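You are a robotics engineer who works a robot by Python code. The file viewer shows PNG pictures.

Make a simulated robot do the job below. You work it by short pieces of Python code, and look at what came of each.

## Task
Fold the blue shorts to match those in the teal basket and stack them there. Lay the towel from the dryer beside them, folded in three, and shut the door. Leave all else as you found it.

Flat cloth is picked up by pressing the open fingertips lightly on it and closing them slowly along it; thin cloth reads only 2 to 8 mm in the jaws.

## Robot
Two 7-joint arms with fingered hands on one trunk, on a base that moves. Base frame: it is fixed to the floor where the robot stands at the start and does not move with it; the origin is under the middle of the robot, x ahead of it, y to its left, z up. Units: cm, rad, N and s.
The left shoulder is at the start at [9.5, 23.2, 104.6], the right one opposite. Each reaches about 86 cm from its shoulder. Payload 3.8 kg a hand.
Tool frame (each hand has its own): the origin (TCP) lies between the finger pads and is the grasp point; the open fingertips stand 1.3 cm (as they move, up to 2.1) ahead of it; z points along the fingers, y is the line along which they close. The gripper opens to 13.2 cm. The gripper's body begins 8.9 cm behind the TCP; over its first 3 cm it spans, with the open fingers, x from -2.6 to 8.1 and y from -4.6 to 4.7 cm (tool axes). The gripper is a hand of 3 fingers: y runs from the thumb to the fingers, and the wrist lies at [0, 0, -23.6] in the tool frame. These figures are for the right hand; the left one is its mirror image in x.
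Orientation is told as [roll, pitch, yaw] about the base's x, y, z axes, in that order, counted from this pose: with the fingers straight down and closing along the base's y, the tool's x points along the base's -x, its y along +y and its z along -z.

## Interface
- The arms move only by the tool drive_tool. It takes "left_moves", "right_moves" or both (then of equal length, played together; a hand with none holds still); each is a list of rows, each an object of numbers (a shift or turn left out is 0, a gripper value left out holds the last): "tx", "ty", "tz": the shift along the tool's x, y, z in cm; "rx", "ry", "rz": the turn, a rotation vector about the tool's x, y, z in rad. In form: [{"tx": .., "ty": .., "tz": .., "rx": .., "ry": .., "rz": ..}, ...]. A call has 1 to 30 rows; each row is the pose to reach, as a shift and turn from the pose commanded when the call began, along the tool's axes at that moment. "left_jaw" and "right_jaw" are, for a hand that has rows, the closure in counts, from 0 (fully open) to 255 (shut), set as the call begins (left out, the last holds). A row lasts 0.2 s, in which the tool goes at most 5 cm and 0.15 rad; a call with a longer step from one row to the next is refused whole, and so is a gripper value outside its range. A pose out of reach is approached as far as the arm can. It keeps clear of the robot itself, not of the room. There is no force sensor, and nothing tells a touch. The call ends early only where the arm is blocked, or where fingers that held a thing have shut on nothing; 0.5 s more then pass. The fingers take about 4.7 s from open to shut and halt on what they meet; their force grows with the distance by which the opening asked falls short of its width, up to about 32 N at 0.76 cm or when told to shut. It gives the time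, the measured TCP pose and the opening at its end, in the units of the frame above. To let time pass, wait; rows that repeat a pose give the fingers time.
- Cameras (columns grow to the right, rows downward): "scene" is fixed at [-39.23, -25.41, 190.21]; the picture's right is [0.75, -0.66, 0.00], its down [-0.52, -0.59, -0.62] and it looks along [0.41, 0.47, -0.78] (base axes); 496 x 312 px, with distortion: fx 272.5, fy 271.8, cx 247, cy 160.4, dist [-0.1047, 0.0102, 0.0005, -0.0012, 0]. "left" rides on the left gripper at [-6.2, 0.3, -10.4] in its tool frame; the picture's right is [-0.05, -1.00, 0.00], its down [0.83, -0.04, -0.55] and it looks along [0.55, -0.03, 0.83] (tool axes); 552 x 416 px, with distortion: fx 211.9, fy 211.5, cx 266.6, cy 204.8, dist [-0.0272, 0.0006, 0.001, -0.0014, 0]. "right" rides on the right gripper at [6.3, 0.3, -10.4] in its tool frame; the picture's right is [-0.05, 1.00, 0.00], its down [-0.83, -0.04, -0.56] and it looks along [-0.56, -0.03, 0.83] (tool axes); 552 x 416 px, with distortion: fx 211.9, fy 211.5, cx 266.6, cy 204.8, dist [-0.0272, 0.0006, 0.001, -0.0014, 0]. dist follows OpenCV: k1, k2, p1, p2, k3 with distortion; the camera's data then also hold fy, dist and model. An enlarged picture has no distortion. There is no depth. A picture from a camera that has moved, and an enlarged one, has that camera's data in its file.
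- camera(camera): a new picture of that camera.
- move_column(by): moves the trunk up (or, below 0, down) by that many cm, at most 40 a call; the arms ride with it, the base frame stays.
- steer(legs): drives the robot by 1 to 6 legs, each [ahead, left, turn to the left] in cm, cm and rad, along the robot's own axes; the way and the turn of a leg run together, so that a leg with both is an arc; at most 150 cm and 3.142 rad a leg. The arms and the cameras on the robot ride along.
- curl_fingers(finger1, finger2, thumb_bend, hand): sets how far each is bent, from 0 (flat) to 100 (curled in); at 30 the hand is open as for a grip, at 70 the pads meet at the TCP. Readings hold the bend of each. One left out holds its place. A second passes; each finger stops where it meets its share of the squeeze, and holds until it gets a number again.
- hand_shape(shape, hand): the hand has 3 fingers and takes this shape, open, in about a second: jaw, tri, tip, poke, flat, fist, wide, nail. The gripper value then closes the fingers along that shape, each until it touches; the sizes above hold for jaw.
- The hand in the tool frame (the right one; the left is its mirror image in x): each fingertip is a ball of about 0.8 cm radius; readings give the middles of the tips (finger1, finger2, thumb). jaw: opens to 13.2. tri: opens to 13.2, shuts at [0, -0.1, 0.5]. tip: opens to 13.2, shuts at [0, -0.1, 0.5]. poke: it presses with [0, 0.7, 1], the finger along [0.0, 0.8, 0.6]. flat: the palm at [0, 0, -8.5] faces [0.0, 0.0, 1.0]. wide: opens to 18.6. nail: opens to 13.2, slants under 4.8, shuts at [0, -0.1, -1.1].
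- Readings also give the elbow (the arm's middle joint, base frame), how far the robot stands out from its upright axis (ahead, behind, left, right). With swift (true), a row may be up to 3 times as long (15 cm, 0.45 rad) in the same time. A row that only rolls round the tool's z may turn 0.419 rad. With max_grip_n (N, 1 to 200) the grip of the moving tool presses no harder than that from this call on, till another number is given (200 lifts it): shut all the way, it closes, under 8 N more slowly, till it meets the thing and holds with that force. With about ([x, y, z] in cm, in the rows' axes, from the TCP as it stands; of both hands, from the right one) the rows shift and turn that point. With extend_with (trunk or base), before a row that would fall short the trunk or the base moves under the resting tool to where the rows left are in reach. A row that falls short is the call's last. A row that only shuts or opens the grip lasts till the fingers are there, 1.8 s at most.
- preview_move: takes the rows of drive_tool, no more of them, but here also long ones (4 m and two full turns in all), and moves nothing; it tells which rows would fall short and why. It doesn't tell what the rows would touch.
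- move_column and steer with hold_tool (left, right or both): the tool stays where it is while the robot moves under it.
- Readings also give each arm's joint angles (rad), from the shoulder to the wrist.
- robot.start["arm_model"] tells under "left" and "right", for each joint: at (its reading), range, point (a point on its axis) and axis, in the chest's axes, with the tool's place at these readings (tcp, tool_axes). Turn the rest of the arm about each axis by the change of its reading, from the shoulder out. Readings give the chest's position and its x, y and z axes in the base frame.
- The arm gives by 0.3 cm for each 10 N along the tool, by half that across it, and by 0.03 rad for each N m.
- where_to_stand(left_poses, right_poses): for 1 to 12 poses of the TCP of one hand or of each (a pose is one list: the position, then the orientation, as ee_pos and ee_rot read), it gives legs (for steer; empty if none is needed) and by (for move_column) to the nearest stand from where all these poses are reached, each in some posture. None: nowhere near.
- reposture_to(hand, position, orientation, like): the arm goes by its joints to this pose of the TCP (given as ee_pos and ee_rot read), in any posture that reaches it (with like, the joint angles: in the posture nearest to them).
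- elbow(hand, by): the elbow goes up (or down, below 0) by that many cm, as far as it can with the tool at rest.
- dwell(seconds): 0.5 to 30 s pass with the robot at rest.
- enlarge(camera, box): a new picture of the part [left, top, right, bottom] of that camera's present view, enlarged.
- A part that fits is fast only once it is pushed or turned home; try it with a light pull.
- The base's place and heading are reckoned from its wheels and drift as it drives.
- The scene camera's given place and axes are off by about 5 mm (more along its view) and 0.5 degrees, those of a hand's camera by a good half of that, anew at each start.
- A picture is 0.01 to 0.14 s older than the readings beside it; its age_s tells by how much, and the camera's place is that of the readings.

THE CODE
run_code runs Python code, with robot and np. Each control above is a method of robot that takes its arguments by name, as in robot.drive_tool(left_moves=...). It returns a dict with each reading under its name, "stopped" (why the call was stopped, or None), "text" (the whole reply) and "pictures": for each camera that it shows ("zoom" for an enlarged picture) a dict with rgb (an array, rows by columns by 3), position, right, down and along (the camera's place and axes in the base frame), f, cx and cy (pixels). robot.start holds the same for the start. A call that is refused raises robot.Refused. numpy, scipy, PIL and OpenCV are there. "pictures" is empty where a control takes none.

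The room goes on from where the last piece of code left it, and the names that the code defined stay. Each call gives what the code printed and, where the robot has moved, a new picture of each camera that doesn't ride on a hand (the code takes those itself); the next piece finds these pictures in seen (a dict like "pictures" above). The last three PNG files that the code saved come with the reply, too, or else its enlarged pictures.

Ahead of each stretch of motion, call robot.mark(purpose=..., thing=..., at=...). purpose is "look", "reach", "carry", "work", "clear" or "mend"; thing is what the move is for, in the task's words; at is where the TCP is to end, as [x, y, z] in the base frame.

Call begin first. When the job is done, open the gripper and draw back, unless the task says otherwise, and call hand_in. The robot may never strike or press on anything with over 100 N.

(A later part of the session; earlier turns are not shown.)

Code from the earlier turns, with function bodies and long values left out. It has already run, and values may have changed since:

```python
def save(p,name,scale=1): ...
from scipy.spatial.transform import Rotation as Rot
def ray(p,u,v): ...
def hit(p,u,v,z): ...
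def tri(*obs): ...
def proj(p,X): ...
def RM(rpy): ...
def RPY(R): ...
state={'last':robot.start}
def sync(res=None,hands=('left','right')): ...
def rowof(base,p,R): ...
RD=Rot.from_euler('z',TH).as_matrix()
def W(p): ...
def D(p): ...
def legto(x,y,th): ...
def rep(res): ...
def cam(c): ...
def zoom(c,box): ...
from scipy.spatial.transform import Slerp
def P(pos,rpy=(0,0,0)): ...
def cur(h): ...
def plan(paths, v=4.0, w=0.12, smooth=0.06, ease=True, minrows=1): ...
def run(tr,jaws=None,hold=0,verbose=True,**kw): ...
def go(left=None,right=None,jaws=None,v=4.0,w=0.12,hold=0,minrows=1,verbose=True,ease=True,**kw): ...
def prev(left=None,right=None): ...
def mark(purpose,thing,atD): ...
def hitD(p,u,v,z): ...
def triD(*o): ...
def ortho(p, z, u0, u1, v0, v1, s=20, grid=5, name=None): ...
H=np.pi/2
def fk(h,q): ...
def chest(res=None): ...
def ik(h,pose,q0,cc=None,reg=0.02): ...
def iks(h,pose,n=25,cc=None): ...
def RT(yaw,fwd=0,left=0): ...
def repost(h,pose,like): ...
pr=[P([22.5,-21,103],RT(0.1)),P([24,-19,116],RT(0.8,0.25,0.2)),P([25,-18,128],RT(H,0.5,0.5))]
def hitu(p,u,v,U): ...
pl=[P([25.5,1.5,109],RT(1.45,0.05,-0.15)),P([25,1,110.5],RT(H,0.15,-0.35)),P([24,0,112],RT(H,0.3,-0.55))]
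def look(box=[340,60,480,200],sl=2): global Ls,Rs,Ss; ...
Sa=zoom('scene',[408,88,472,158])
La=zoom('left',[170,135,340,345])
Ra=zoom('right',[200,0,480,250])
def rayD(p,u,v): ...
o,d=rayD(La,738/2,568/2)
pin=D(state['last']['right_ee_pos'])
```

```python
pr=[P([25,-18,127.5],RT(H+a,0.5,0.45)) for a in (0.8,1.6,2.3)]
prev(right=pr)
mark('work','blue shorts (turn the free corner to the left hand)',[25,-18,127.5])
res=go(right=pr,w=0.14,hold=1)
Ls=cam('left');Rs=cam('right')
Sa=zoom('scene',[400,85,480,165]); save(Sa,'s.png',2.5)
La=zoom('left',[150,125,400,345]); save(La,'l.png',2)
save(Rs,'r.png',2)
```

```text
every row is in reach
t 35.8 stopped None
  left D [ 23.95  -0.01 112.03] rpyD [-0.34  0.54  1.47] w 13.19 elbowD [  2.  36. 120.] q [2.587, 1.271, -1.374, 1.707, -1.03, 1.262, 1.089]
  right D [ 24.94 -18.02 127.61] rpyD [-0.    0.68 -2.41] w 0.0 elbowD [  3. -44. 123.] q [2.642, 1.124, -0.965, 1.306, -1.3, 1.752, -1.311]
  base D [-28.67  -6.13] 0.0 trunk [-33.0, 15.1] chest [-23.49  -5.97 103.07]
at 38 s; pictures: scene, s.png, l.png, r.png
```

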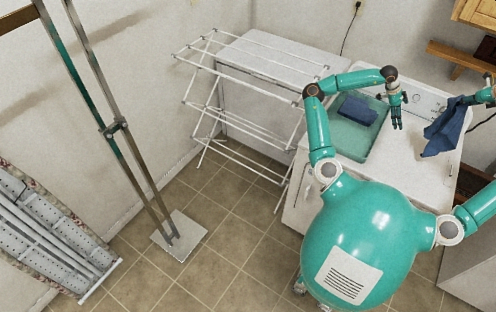

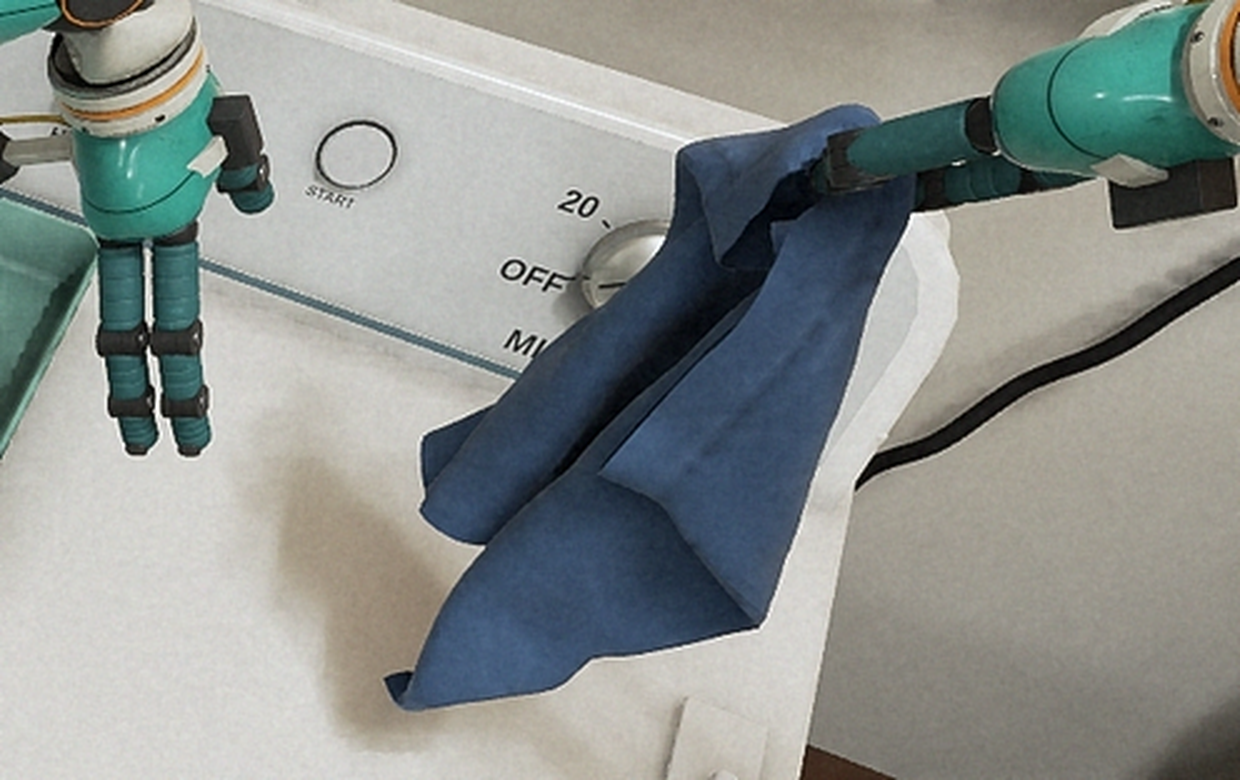

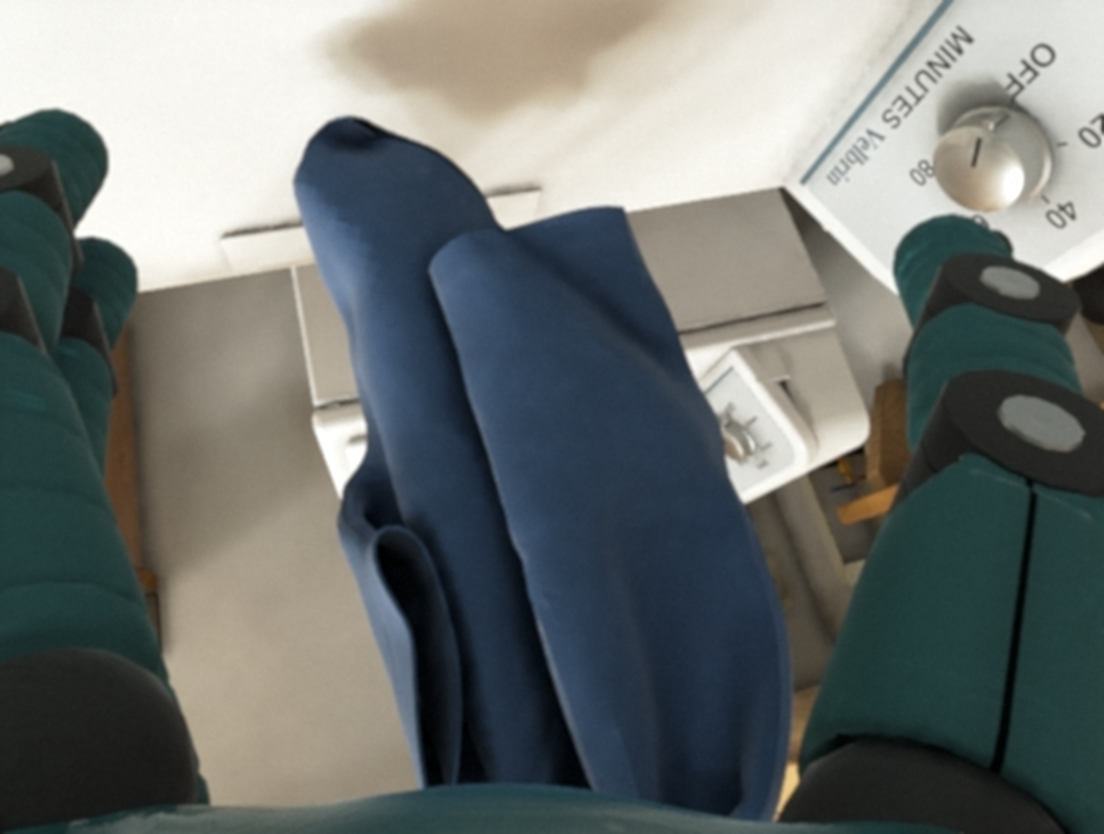

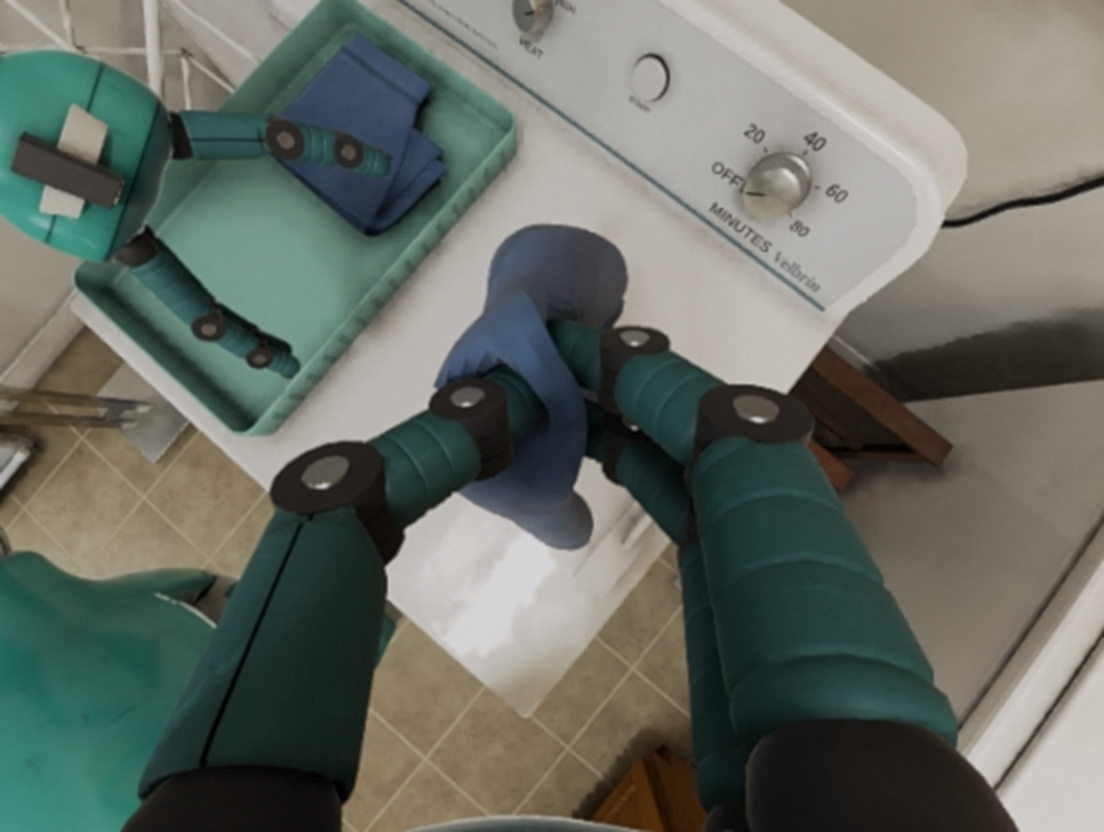

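```python
Lb=zoom('left',[205,235,305,345]); save(Lb,'l.png',2)
Sb=zoom('scene',[425,100,465,145]); save(Sb,'s.png',3)
print('corner',triD((Sa,602/2.5,473/2.5),(La,378/2,540/2)))
print('roll bottom',triD((Sa,762/2.5,626/2.5),(La,340/2,515/2)))
print('lowest',triD((Sa,386/2.5,678/2.5),(La,365/2,140/2)))
print('held corner',triD((Sa,719/2.5,260/2.5),(Rs,436/2,385/2)))
```

```text
corner (array([ 20.84, -17.37, 112.9 ]), [0.01, 0.01])
roll bottom (array([ 19.15, -26.  , 109.88]), [0.31, 0.31])
lowest (array([ 22.99, -16.58,  96.4 ]), [0.72, 0.72])
held corner (array([ 22.74, -15.3 , 123.59]), [0.7, 0.7])
at 40 s; pictures: l.png, s.png
```

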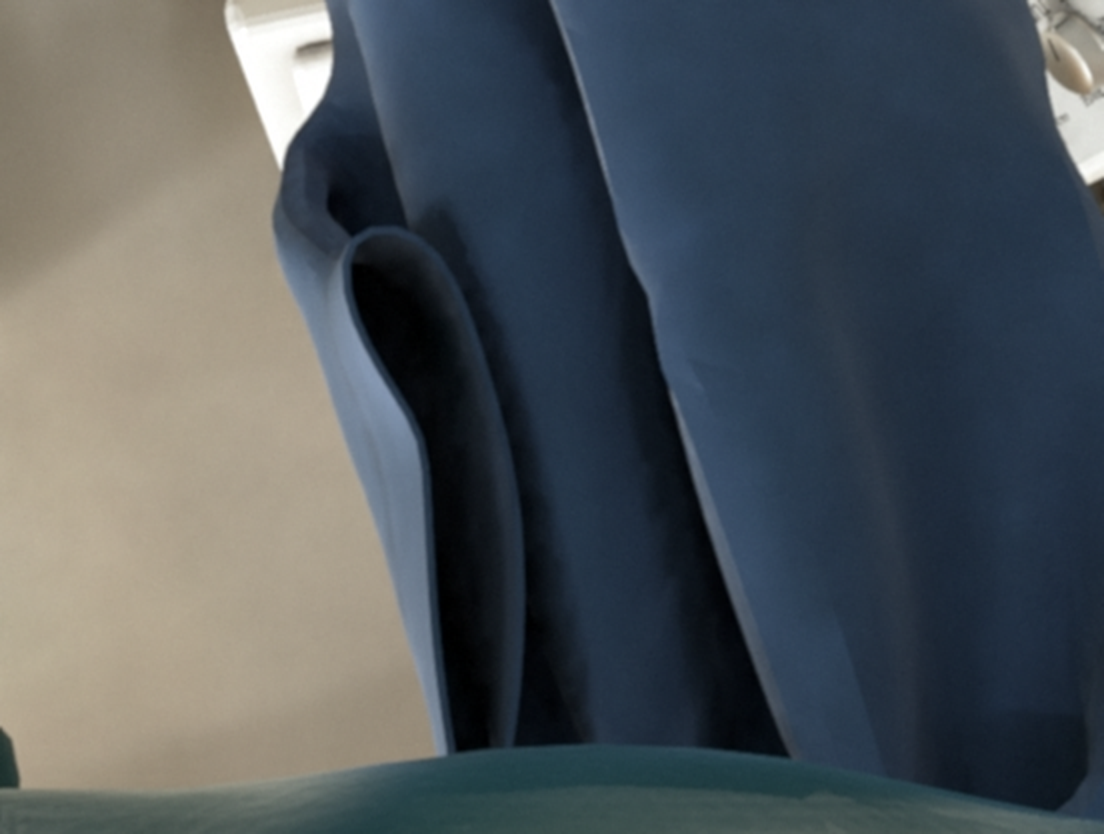

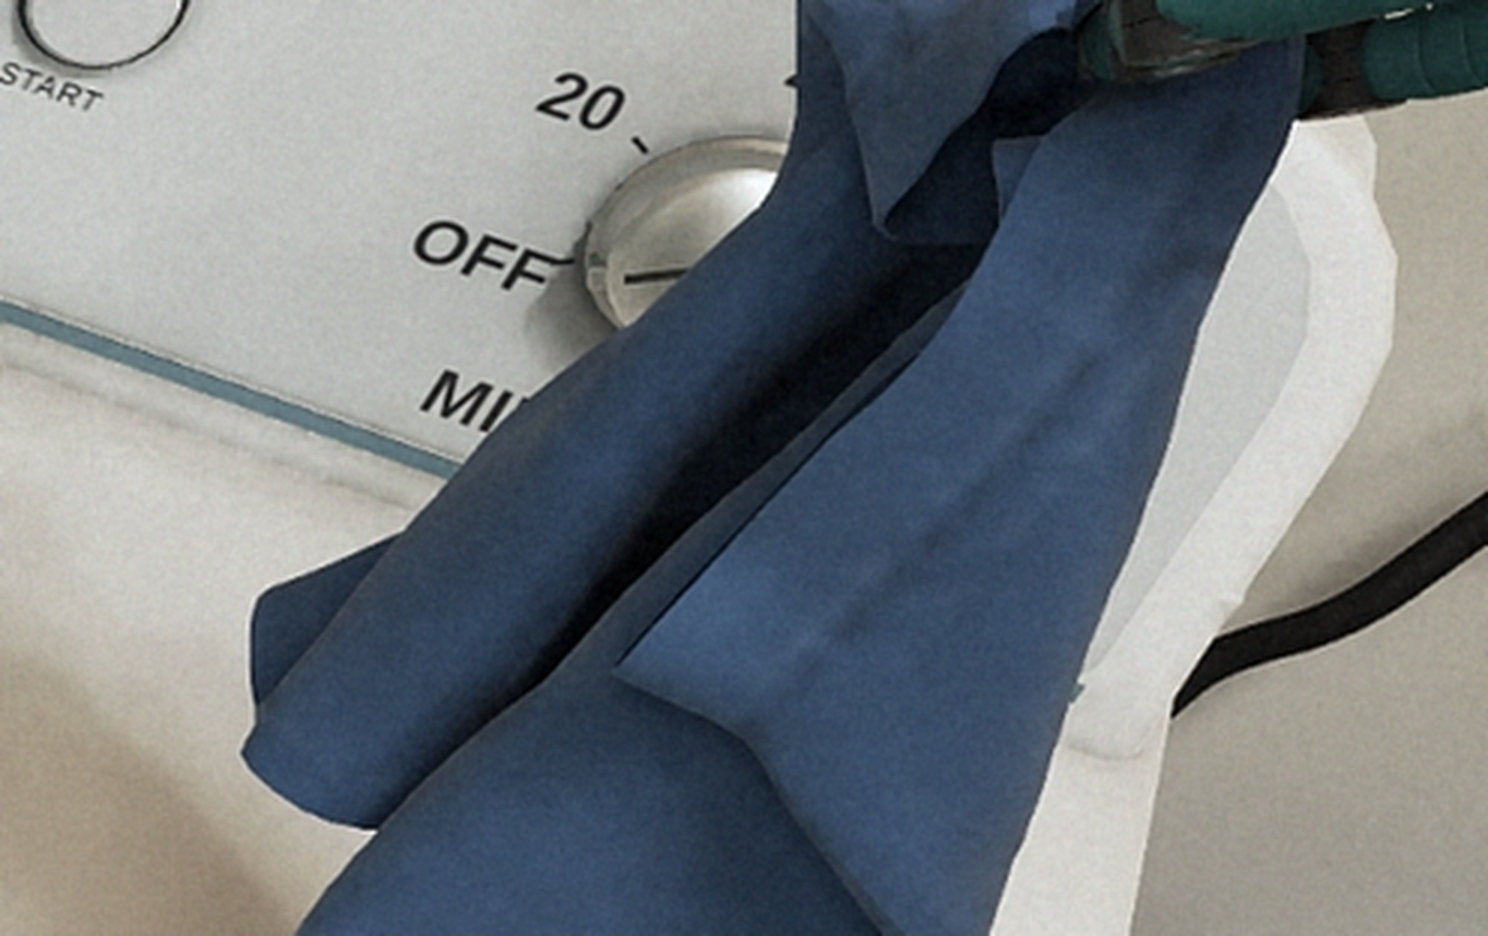

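```python
def hitv(p,u,v,V):
    o,d=rayD(p,u,v); return o+d*(V-o[1])/d[1]
for nm,(u,v) in dict(bottom=(390,228),near1=(347,280),near2=(385,370),near3=(425,450),near4=(437,620),far1=(462,300),far2=(495,400),far3=(520,520),far4=(520,650)).items(): print(nm,hitv(Lb,u/2,v/2,-17.5))
def RA(a,y):
    a=np.array(a,float);a/=np.linalg.norm(a); y=np.array(y,float); y=y-a*(a@y); y/=np.linalg.norm(y)
    return np.stack([np.cross(y,a),y,a],1)
n=np.array([-0.97,0.09,0.2]); a=np.array([0,-0.82,-0.57]); a=a-n*(a@n)/(n@n); RG=RA(a,n); print(RG)
q,e,m,el=ik('left',P([21,-19.5,114.5],RG),state['last']['left_joint angles']); print(q,e,m,el)
q,e,m,el=ik('left',P([21,-13,116],RG),state['last']['left_joint angles']); print(q,e,m,el)
prev(left=[P([21,-13,116],RG),P([21,-19.5,114.5],RG)])
```

```text
bottom [ 21.47 -17.5  112.59]
near1 [ 20.61 -17.5  113.26]
near2 [ 20.95 -17.5  114.81]
near3 [ 21.33 -17.5  116.16]
near4 [ 21.02 -17.5  118.6 ]
far1 [ 22.4  -17.5  114.04]
far2 [ 22.59 -17.5  115.71]
far3 [ 22.58 -17.5  117.56]
far4 [ 22.17 -17.5  119.34]
[[ 0.12 -0.98 -0.19]
 [-0.57  0.09 -0.82]
 [ 0.82  0.2  -0.54]]
[ 2.3   0.76 -1.    1.3  -0.81  1.2   1.18] 0.0003924818858318587 0.6674821548188885 [ 11.65  22.67 113.77]
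[ 2.27  0.91 -0.96  1.37 -0.75  1.29  1.16] 0.0010153585396720578 0.6963961419239766 [ 10.41  27.4  113.8 ]
every row is in reach
at 40 s; pictures: scene
```

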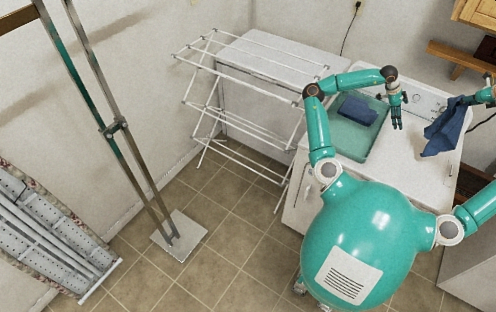

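```python
print('other leg',triD((Sa,421/2.5,512/2.5),(La,431/2,270/2)))
def jw(w): return int(round(255*(1-w/13.2)))
mark('reach','blue shorts (free waist corner)',[20.6,-19.5,114.6])
res=go(left=P([20.6,-12.5,116.3],RG),jaws={'left':jw(3.6)},minrows=15)
La=zoom('left',[150,60,400,280]); save(La,'l.png',2)
Sa=zoom('scene',[400,85,480,165]); save(Sa,'s.png',2.5)
```

```text
other leg (array([ 24.16, -13.1 , 105.17]), [0.17, 0.17])
t 43.1 stopped None
  left D [ 20.55 -12.48 116.34] rpyD [0.36 0.95 1.77] w 3.58 elbowD [  8.  29. 117.] q [2.419, 0.991, -1.222, 1.381, -0.539, 1.208, 1.037]
  right D [ 24.98 -18.04 127.58] rpyD [-0.    0.68 -2.42] w 0.0 elbowD [  3. -44. 123.] q [2.644, 1.124, -0.965, 1.302, -1.3, 1.754, -1.311]
  base D [-28.67  -6.13] 0.0 trunk [-33.0, 15.1] chest [-23.45  -5.98 103.01]
at 43 s; pictures: scene, l.png, s.png
```

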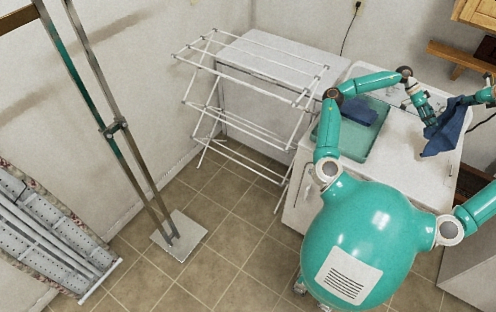

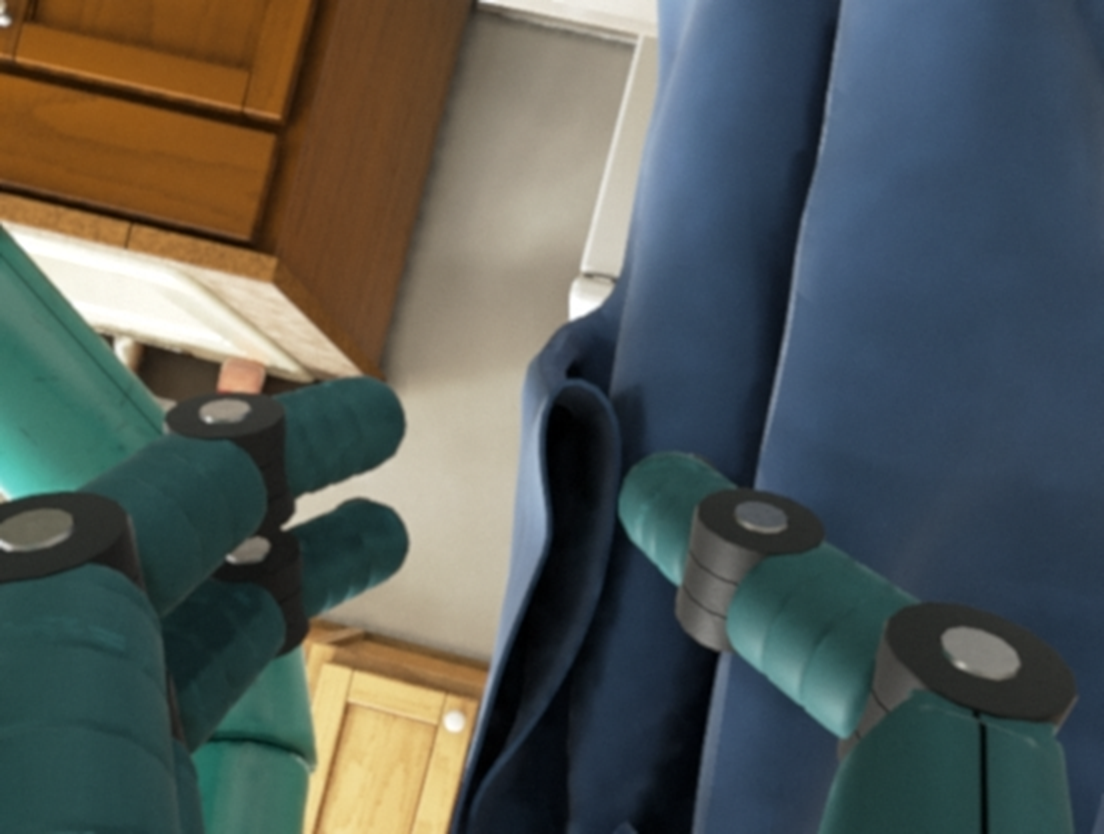

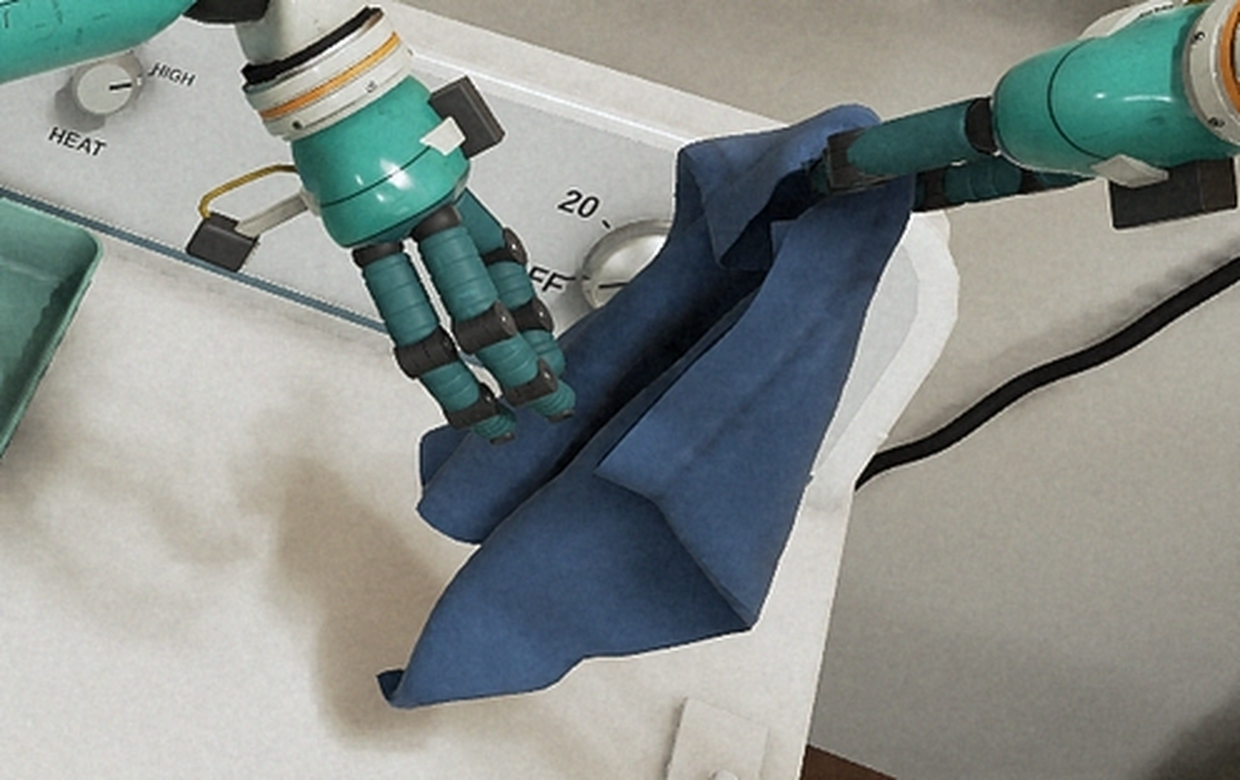

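```python
print('corner',triD((Sa,597/2.5,473/2.5),(La,565/2,385/2)))
for nm,(u,v) in dict(near=(546,520),far=(612,500),far0=(615,440)).items(): print(nm,hitv(La,u/2,v/2,-17.2))
res=go(left=P([20.5,-19.2,114.7],RG),v=2.0)
La=zoom('left',[150,60,400,280]); save(La,'l.png',2)
Sa=zoom('scene',[400,85,480,165]); save(Sa,'s.png',2.5)
```

```text
corner (array([ 20.44, -17.12, 113.11]), [0.01, 0.01])
near [ 20.75 -17.2  116.  ]
far [ 22.   -17.2  115.25]
far0 [ 21.75 -17.2  114.  ]
t 44.5 stopped None
  left D [ 20.44 -19.2  114.76] rpyD [0.36 0.95 1.77] w 3.56 elbowD [ 10.  24. 117.] q [2.435, 0.836, -1.246, 1.326, -0.588, 1.112, 1.07]
  right D [ 24.97 -18.04 127.58] rpyD [-0.    0.68 -2.41] w 0.0 elbowD [  3. -44. 123.] q [2.644, 1.124, -0.965, 1.302, -1.3, 1.754, -1.311]
  base D [-28.67  -6.12] 0.0 trunk [-33.0, 15.1] chest [-23.46  -5.98 103.01]
at 46 s; pictures: scene, l.png, s.png
```

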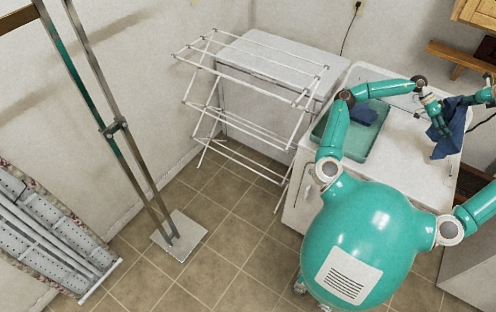

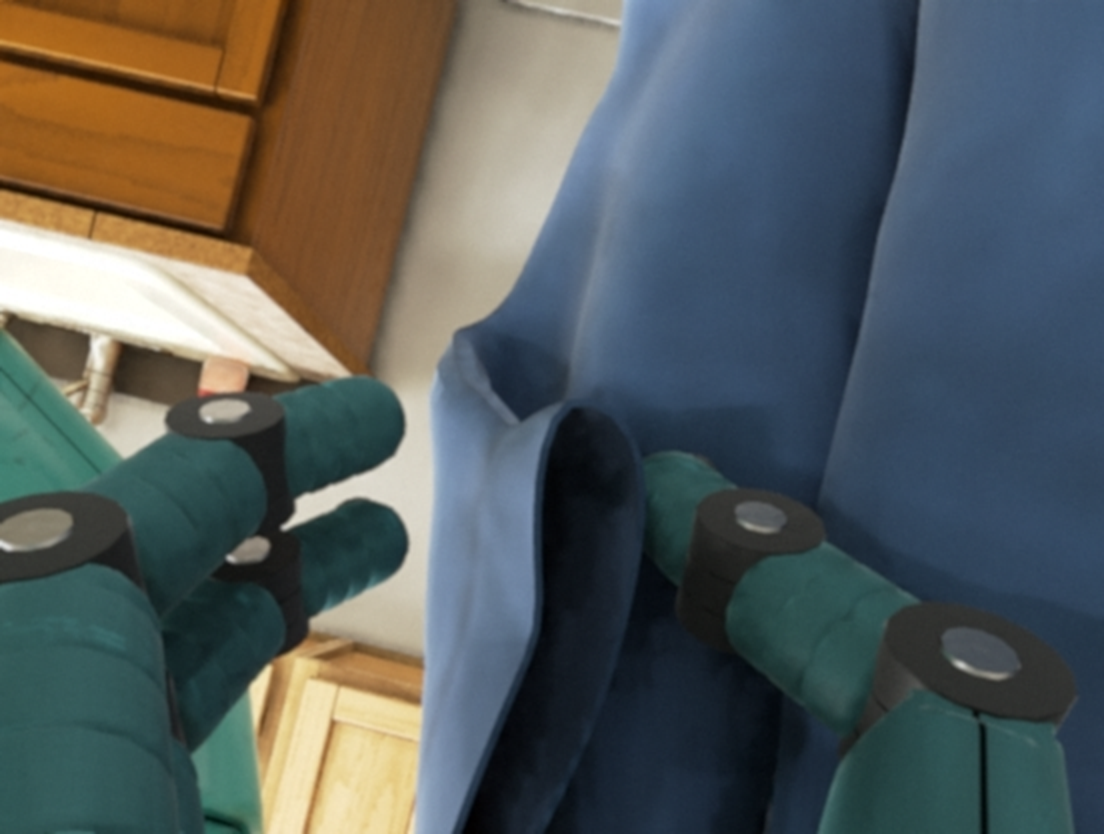

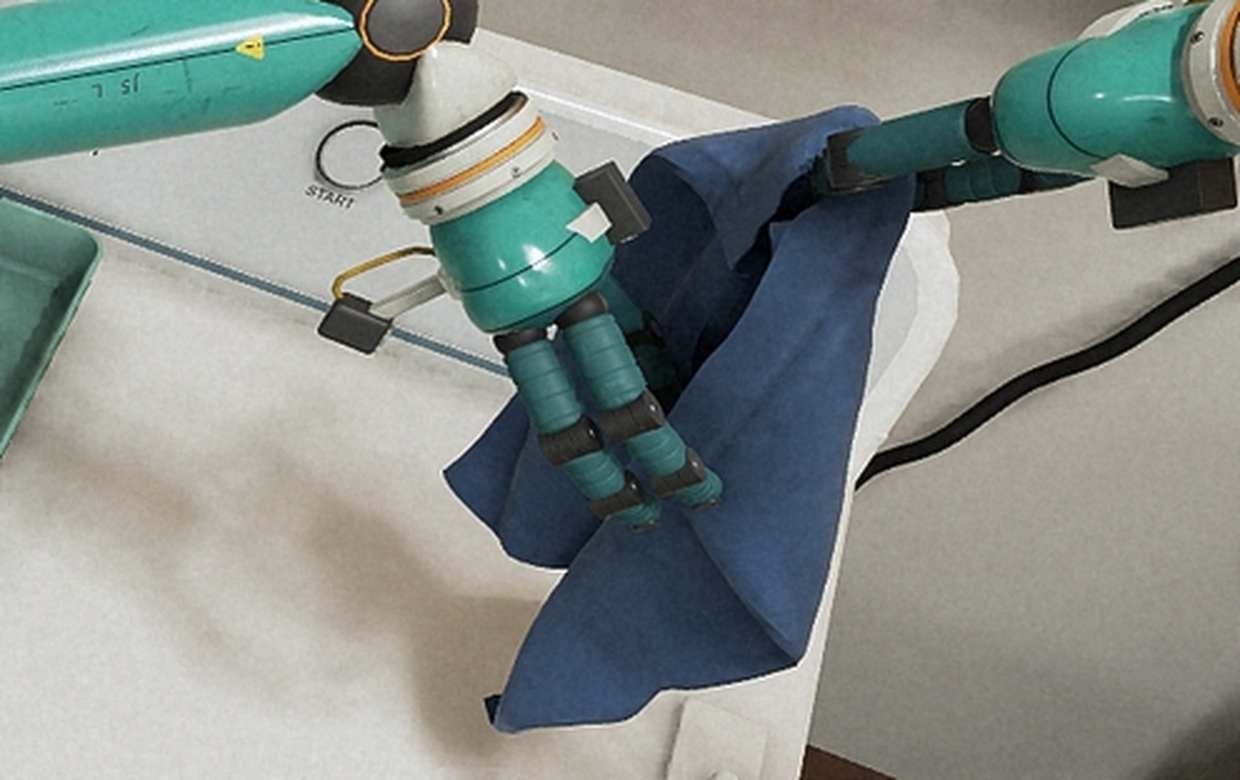

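```python
mark('work','blue shorts (pinch second waist corner)',[20.5,-20.3,115.2])
tg=P([20.5,-20.3,115.2],RG)
res=run({'left':[P([20.5,-19.8,115.0],RG)]+[tg]*5},jaws={'left':255})
print(res['left_fingertips'])
La=zoom('left',[150,60,400,280]); save(La,'l.png',2)
Sa=zoom('scene',[400,85,480,165]); save(Sa,'s.png',2.5)
```

```text
t 47.4 stopped None
  left D [ 20.44 -20.25 115.27] rpyD [0.36 0.95 1.77] w 0.0 elbowD [ 10.  23. 118.] q [2.449, 0.805, -1.248, 1.293, -0.59, 1.115, 1.077]
  right D [ 24.97 -18.04 127.59] rpyD [-0.    0.68 -2.41] w 0.0 elbowD [  3. -44. 123.] q [2.644, 1.124, -0.965, 1.302, -1.3, 1.754, -1.311]
  base D [-28.67  -6.12] 0.0 trunk [-33.0, 15.1] chest [-23.45  -5.97 103.01]
[[-1.2, 0.83, 0.56], [1.18, 0.78, 0.62], [0.05, -0.86, 0.49]]
at 48 s; pictures: scene, l.png, s.png
```

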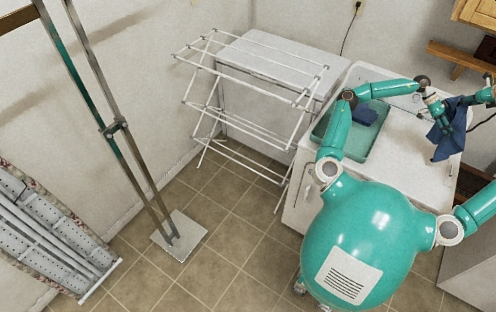

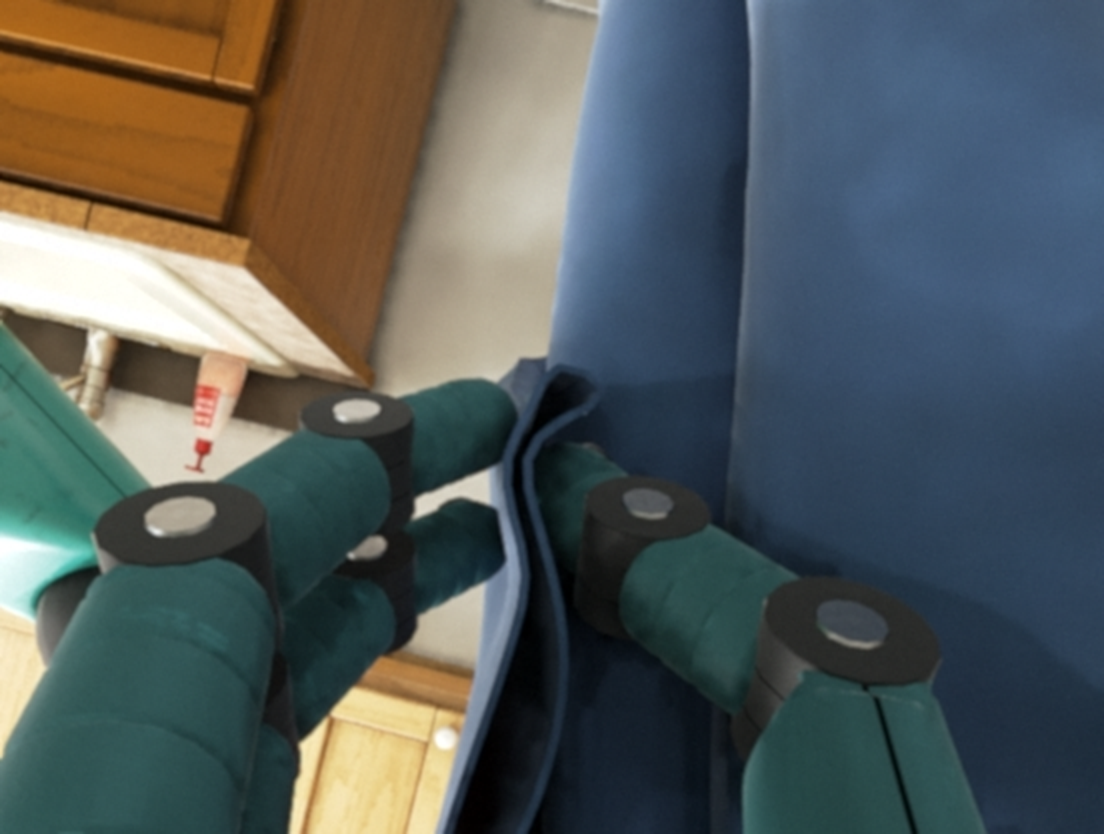

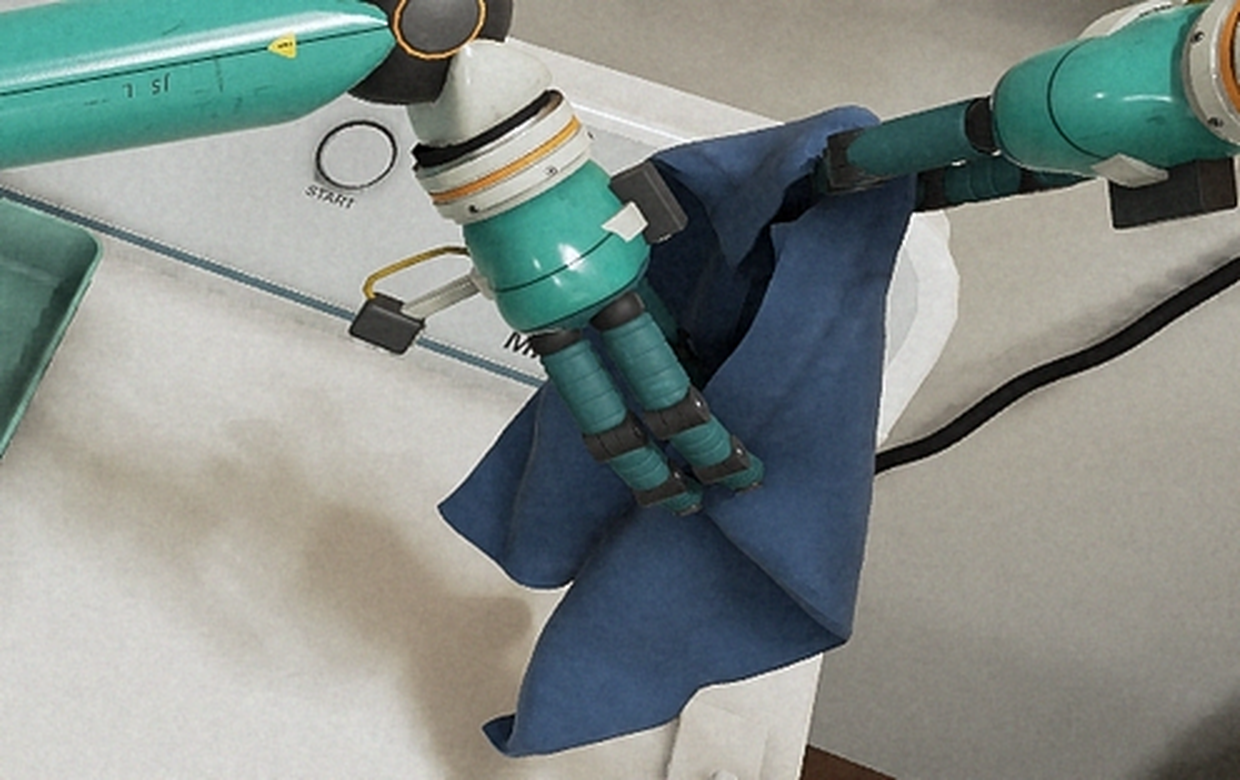

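```python
r_=robot.camera(camera='left'); print({k:v for k,v in r_.items() if k not in('pictures','text')})
RLe=RT(H,0.6,0.1)
sl=Slerp([0,1],Rot.from_matrix([RG,RLe]))
pl=[P([20.8,-15,116.5],sl(0.25).as_matrix()),P([22,-10,120],sl(0.6).as_matrix()),P([24,-6.3,124],RLe)]
pr=[P([24.8,-19,126.5],RT(H+1.55,0.52,0.38)),P([24.4,-20.5,125],RT(H+0.75,0.56,0.25)),P([24,-21.5,124],RT(H,0.6,0.1))]
prev(left=pl,right=pr)
for h,pp in(('left',pl),('right',pr)):
    q=state['last'][h+'_joint angles']
    for p_ in pp:
        q,e,m,el=ik(h,p_,q); print(h,q,round(e,2),round(m,2),el)
```

```text
{'stopped': None, 'taken': ''}
every row is in reach
left [ 2.45  0.8  -0.99  1.32 -1.02  1.44  1.29] 0.0 0.52 [  9.9   22.92 118.15]
left [ 2.69  0.77 -1.13  1.23 -1.22  1.72  1.24] 0.0 0.27 [  6.38  20.6  124.48]
left [ 2.9   0.66 -1.33  1.17 -1.49  1.9   1.09] 0.0 0.07 [  2.7   16.32 128.78]
right [ 2.67  1.15 -1.03  1.35 -1.3   1.76 -0.57] 0.0 0.25 [  2.51 -44.41 123.35]
right [ 2.69  1.18 -1.08  1.44 -1.36  1.8   0.24] 0.0 0.21 [  1.91 -45.01 123.52]
right [ 2.73  1.17 -1.15  1.52 -1.42  1.85  1.  ] 0.0 0.16 [  1.46 -44.75 124.24]
at 49 s; pictures: scene
```

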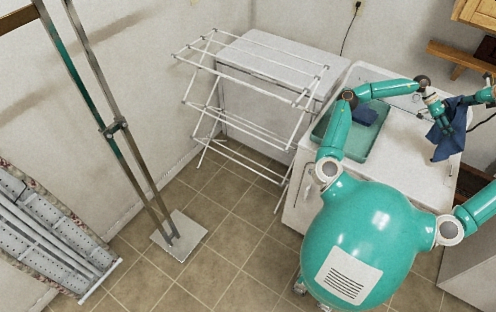

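```python
RLe=RT(H,0.62,-0.1); RRe=RT(H,0.62,0.1)
sl=Slerp([0,1],Rot.from_matrix([RG,RLe]))
pl=[P([20.8,-15,116.5],sl(0.25).as_matrix()),P([22,-10,119.5],sl(0.6).as_matrix()),P([24,-6.3,123],RLe)]
pr=[P([24.8,-19,126],RT(H+1.55,0.52,0.38)),P([24.4,-20.5,124.5],RT(H+0.75,0.56,0.25)),P([24,-21.3,123],RRe)]
mark('work','blue shorts (spread by the waistband)',[24,-6.3,123])
res=go(left=pl,right=pr,w=0.14,hold=1)
print(res['left_fingertips'],res['right_fingertips'])
look([385,80,485,180])
```

```text
t 52.7 stopped None
  left D [ 23.92  -6.4  123.05] rpyD [-0.62  0.09  1.54] w 0.0 elbowD [  3.  21. 128.] q [2.878, 0.812, -1.347, 1.358, -1.398, 1.702, 1.199]
  right D [ 23.92 -21.19 123.01] rpyD [-0.63 -0.1   1.6 ] w 0.0 elbowD [  1. -46. 124.] q [2.752, 1.206, -1.201, 1.59, -1.412, 1.785, 1.04]
  base D [-28.67  -6.12] 0.0 trunk [-33.0, 15.1] chest [-23.46  -5.97 103.06]
[[-1.14, 0.62, 0.62], [1.18, 0.43, 0.66], [-0.05, -0.86, 0.6]] [[1.16, 0.84, 0.49], [-1.23, 1.11, 0.54], [0.06, -0.17, 0.29]]
at 54 s; pictures: scene, l.png, r.png, s.png
```

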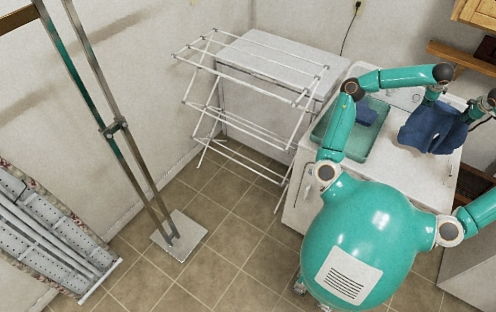

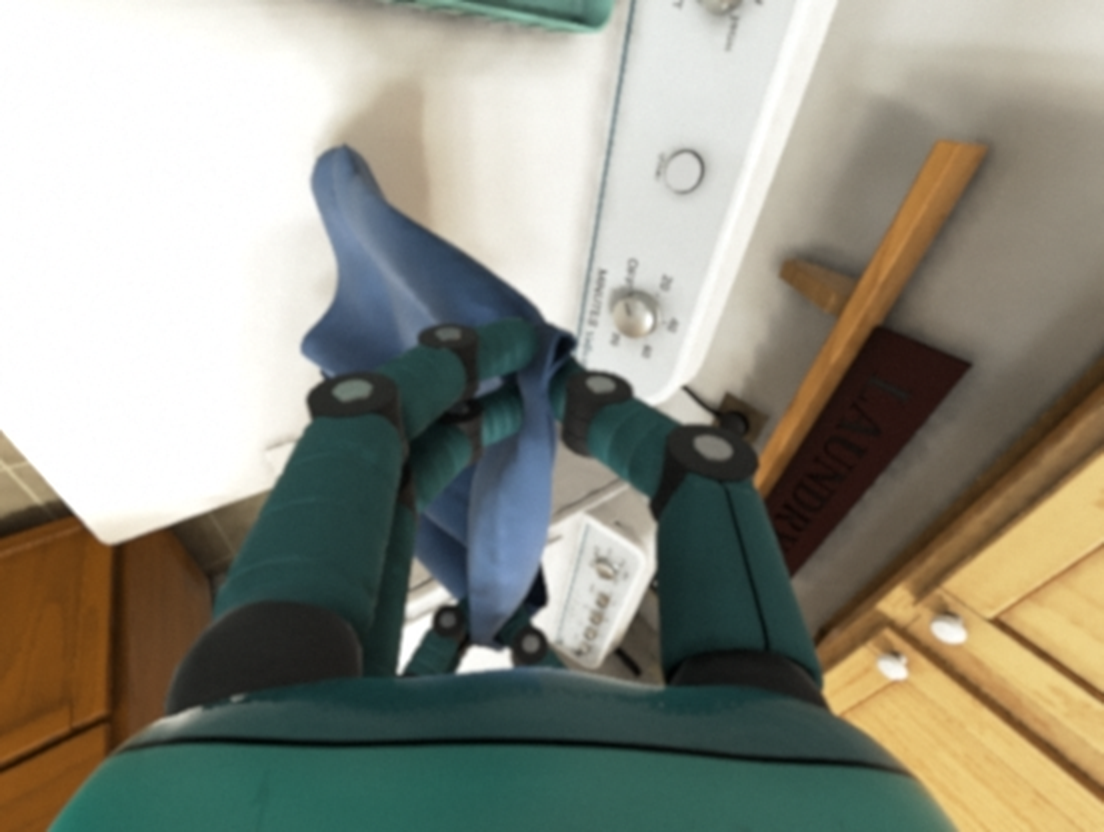

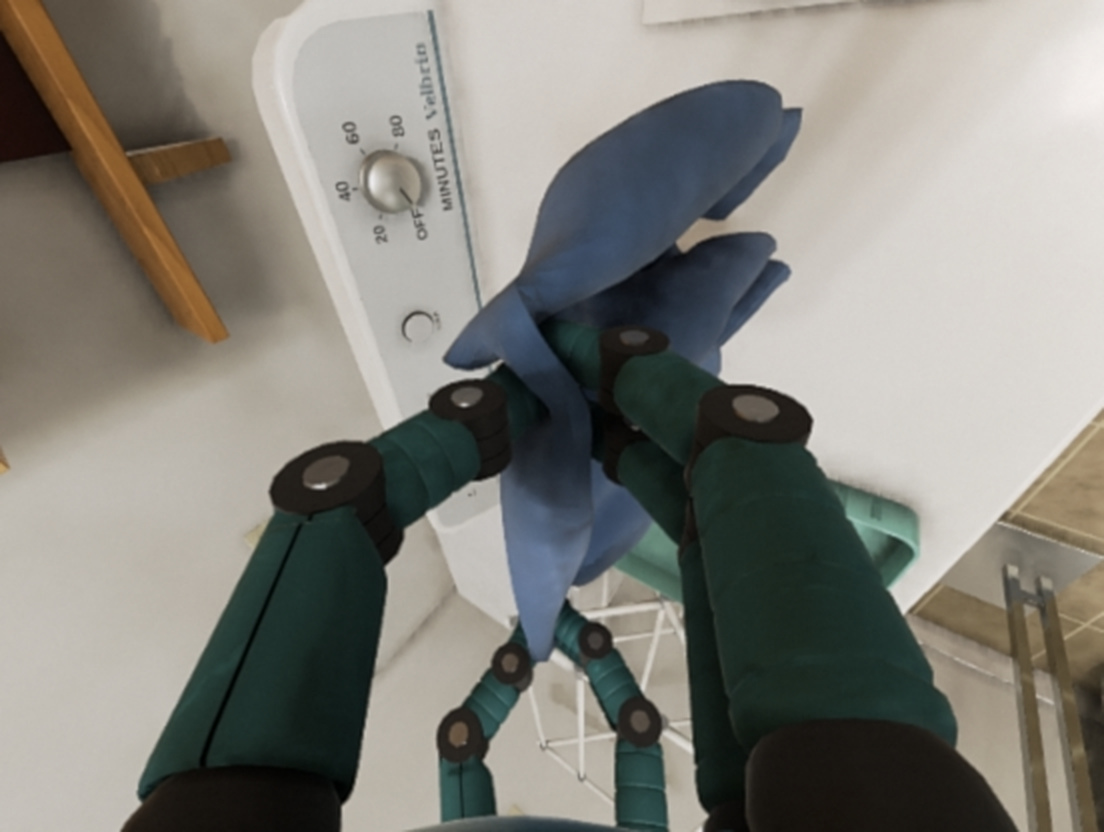

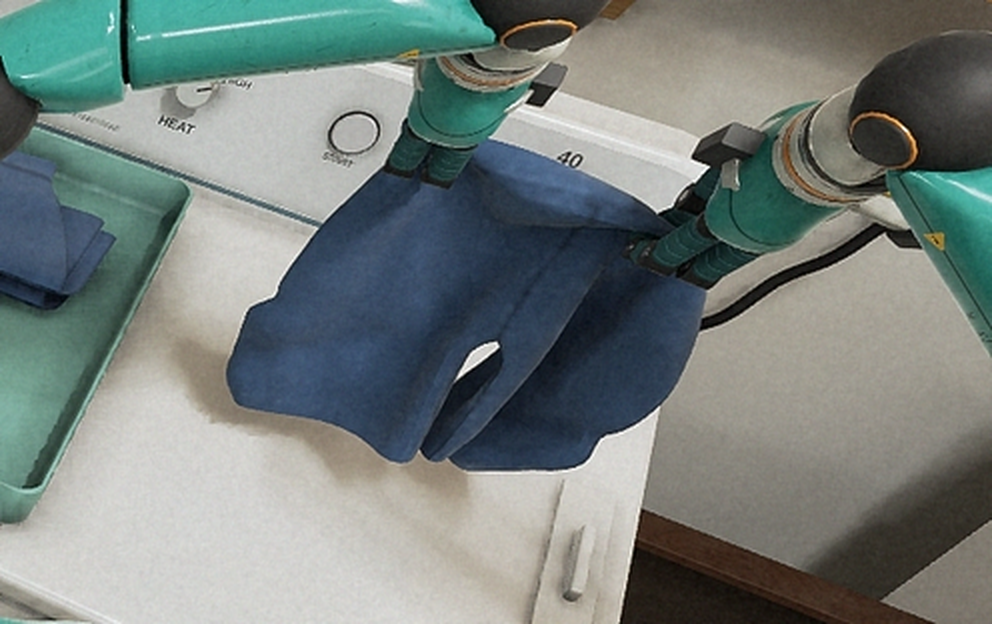

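```python
Sa=zoom('scene',[398,95,476,162]); save(Sa,'s.png',3)
Ra=zoom('right',[200,20,420,200]); save(Ra,'r.png',2)
print('left outer hem',triD((Ss,232/2,395/2),(Ls,340/2,150/2)))
print('left inner hem',triD((Ss,400/2,460/2),(Ls,305/2,348/2)),triD((Ss,400/2,460/2),(Rs,788/2,270/2)))
print('right inner hem',triD((Ss,433/2,458/2),(Rs,772/2,243/2)))
print('right outer hem',triD((Ss,578/2,468/2),(Rs,770/2,90/2)))
```

```text
left outer hem (array([27.2 , -4.98, 93.44]), [0.14, 0.14])
left inner hem (array([ 20.74, -16.97,  99.04]), [0.03, 0.03]) (array([ 20.45, -16.88,  99.34]), [0.04, 0.04])
right inner hem (array([ 21.68, -18.74,  99.78]), [0.19, 0.19])
right outer hem (array([ 23.12, -27.05, 102.62]), [0.18, 0.18])
at 55 s; pictures: s.png, r.png
```

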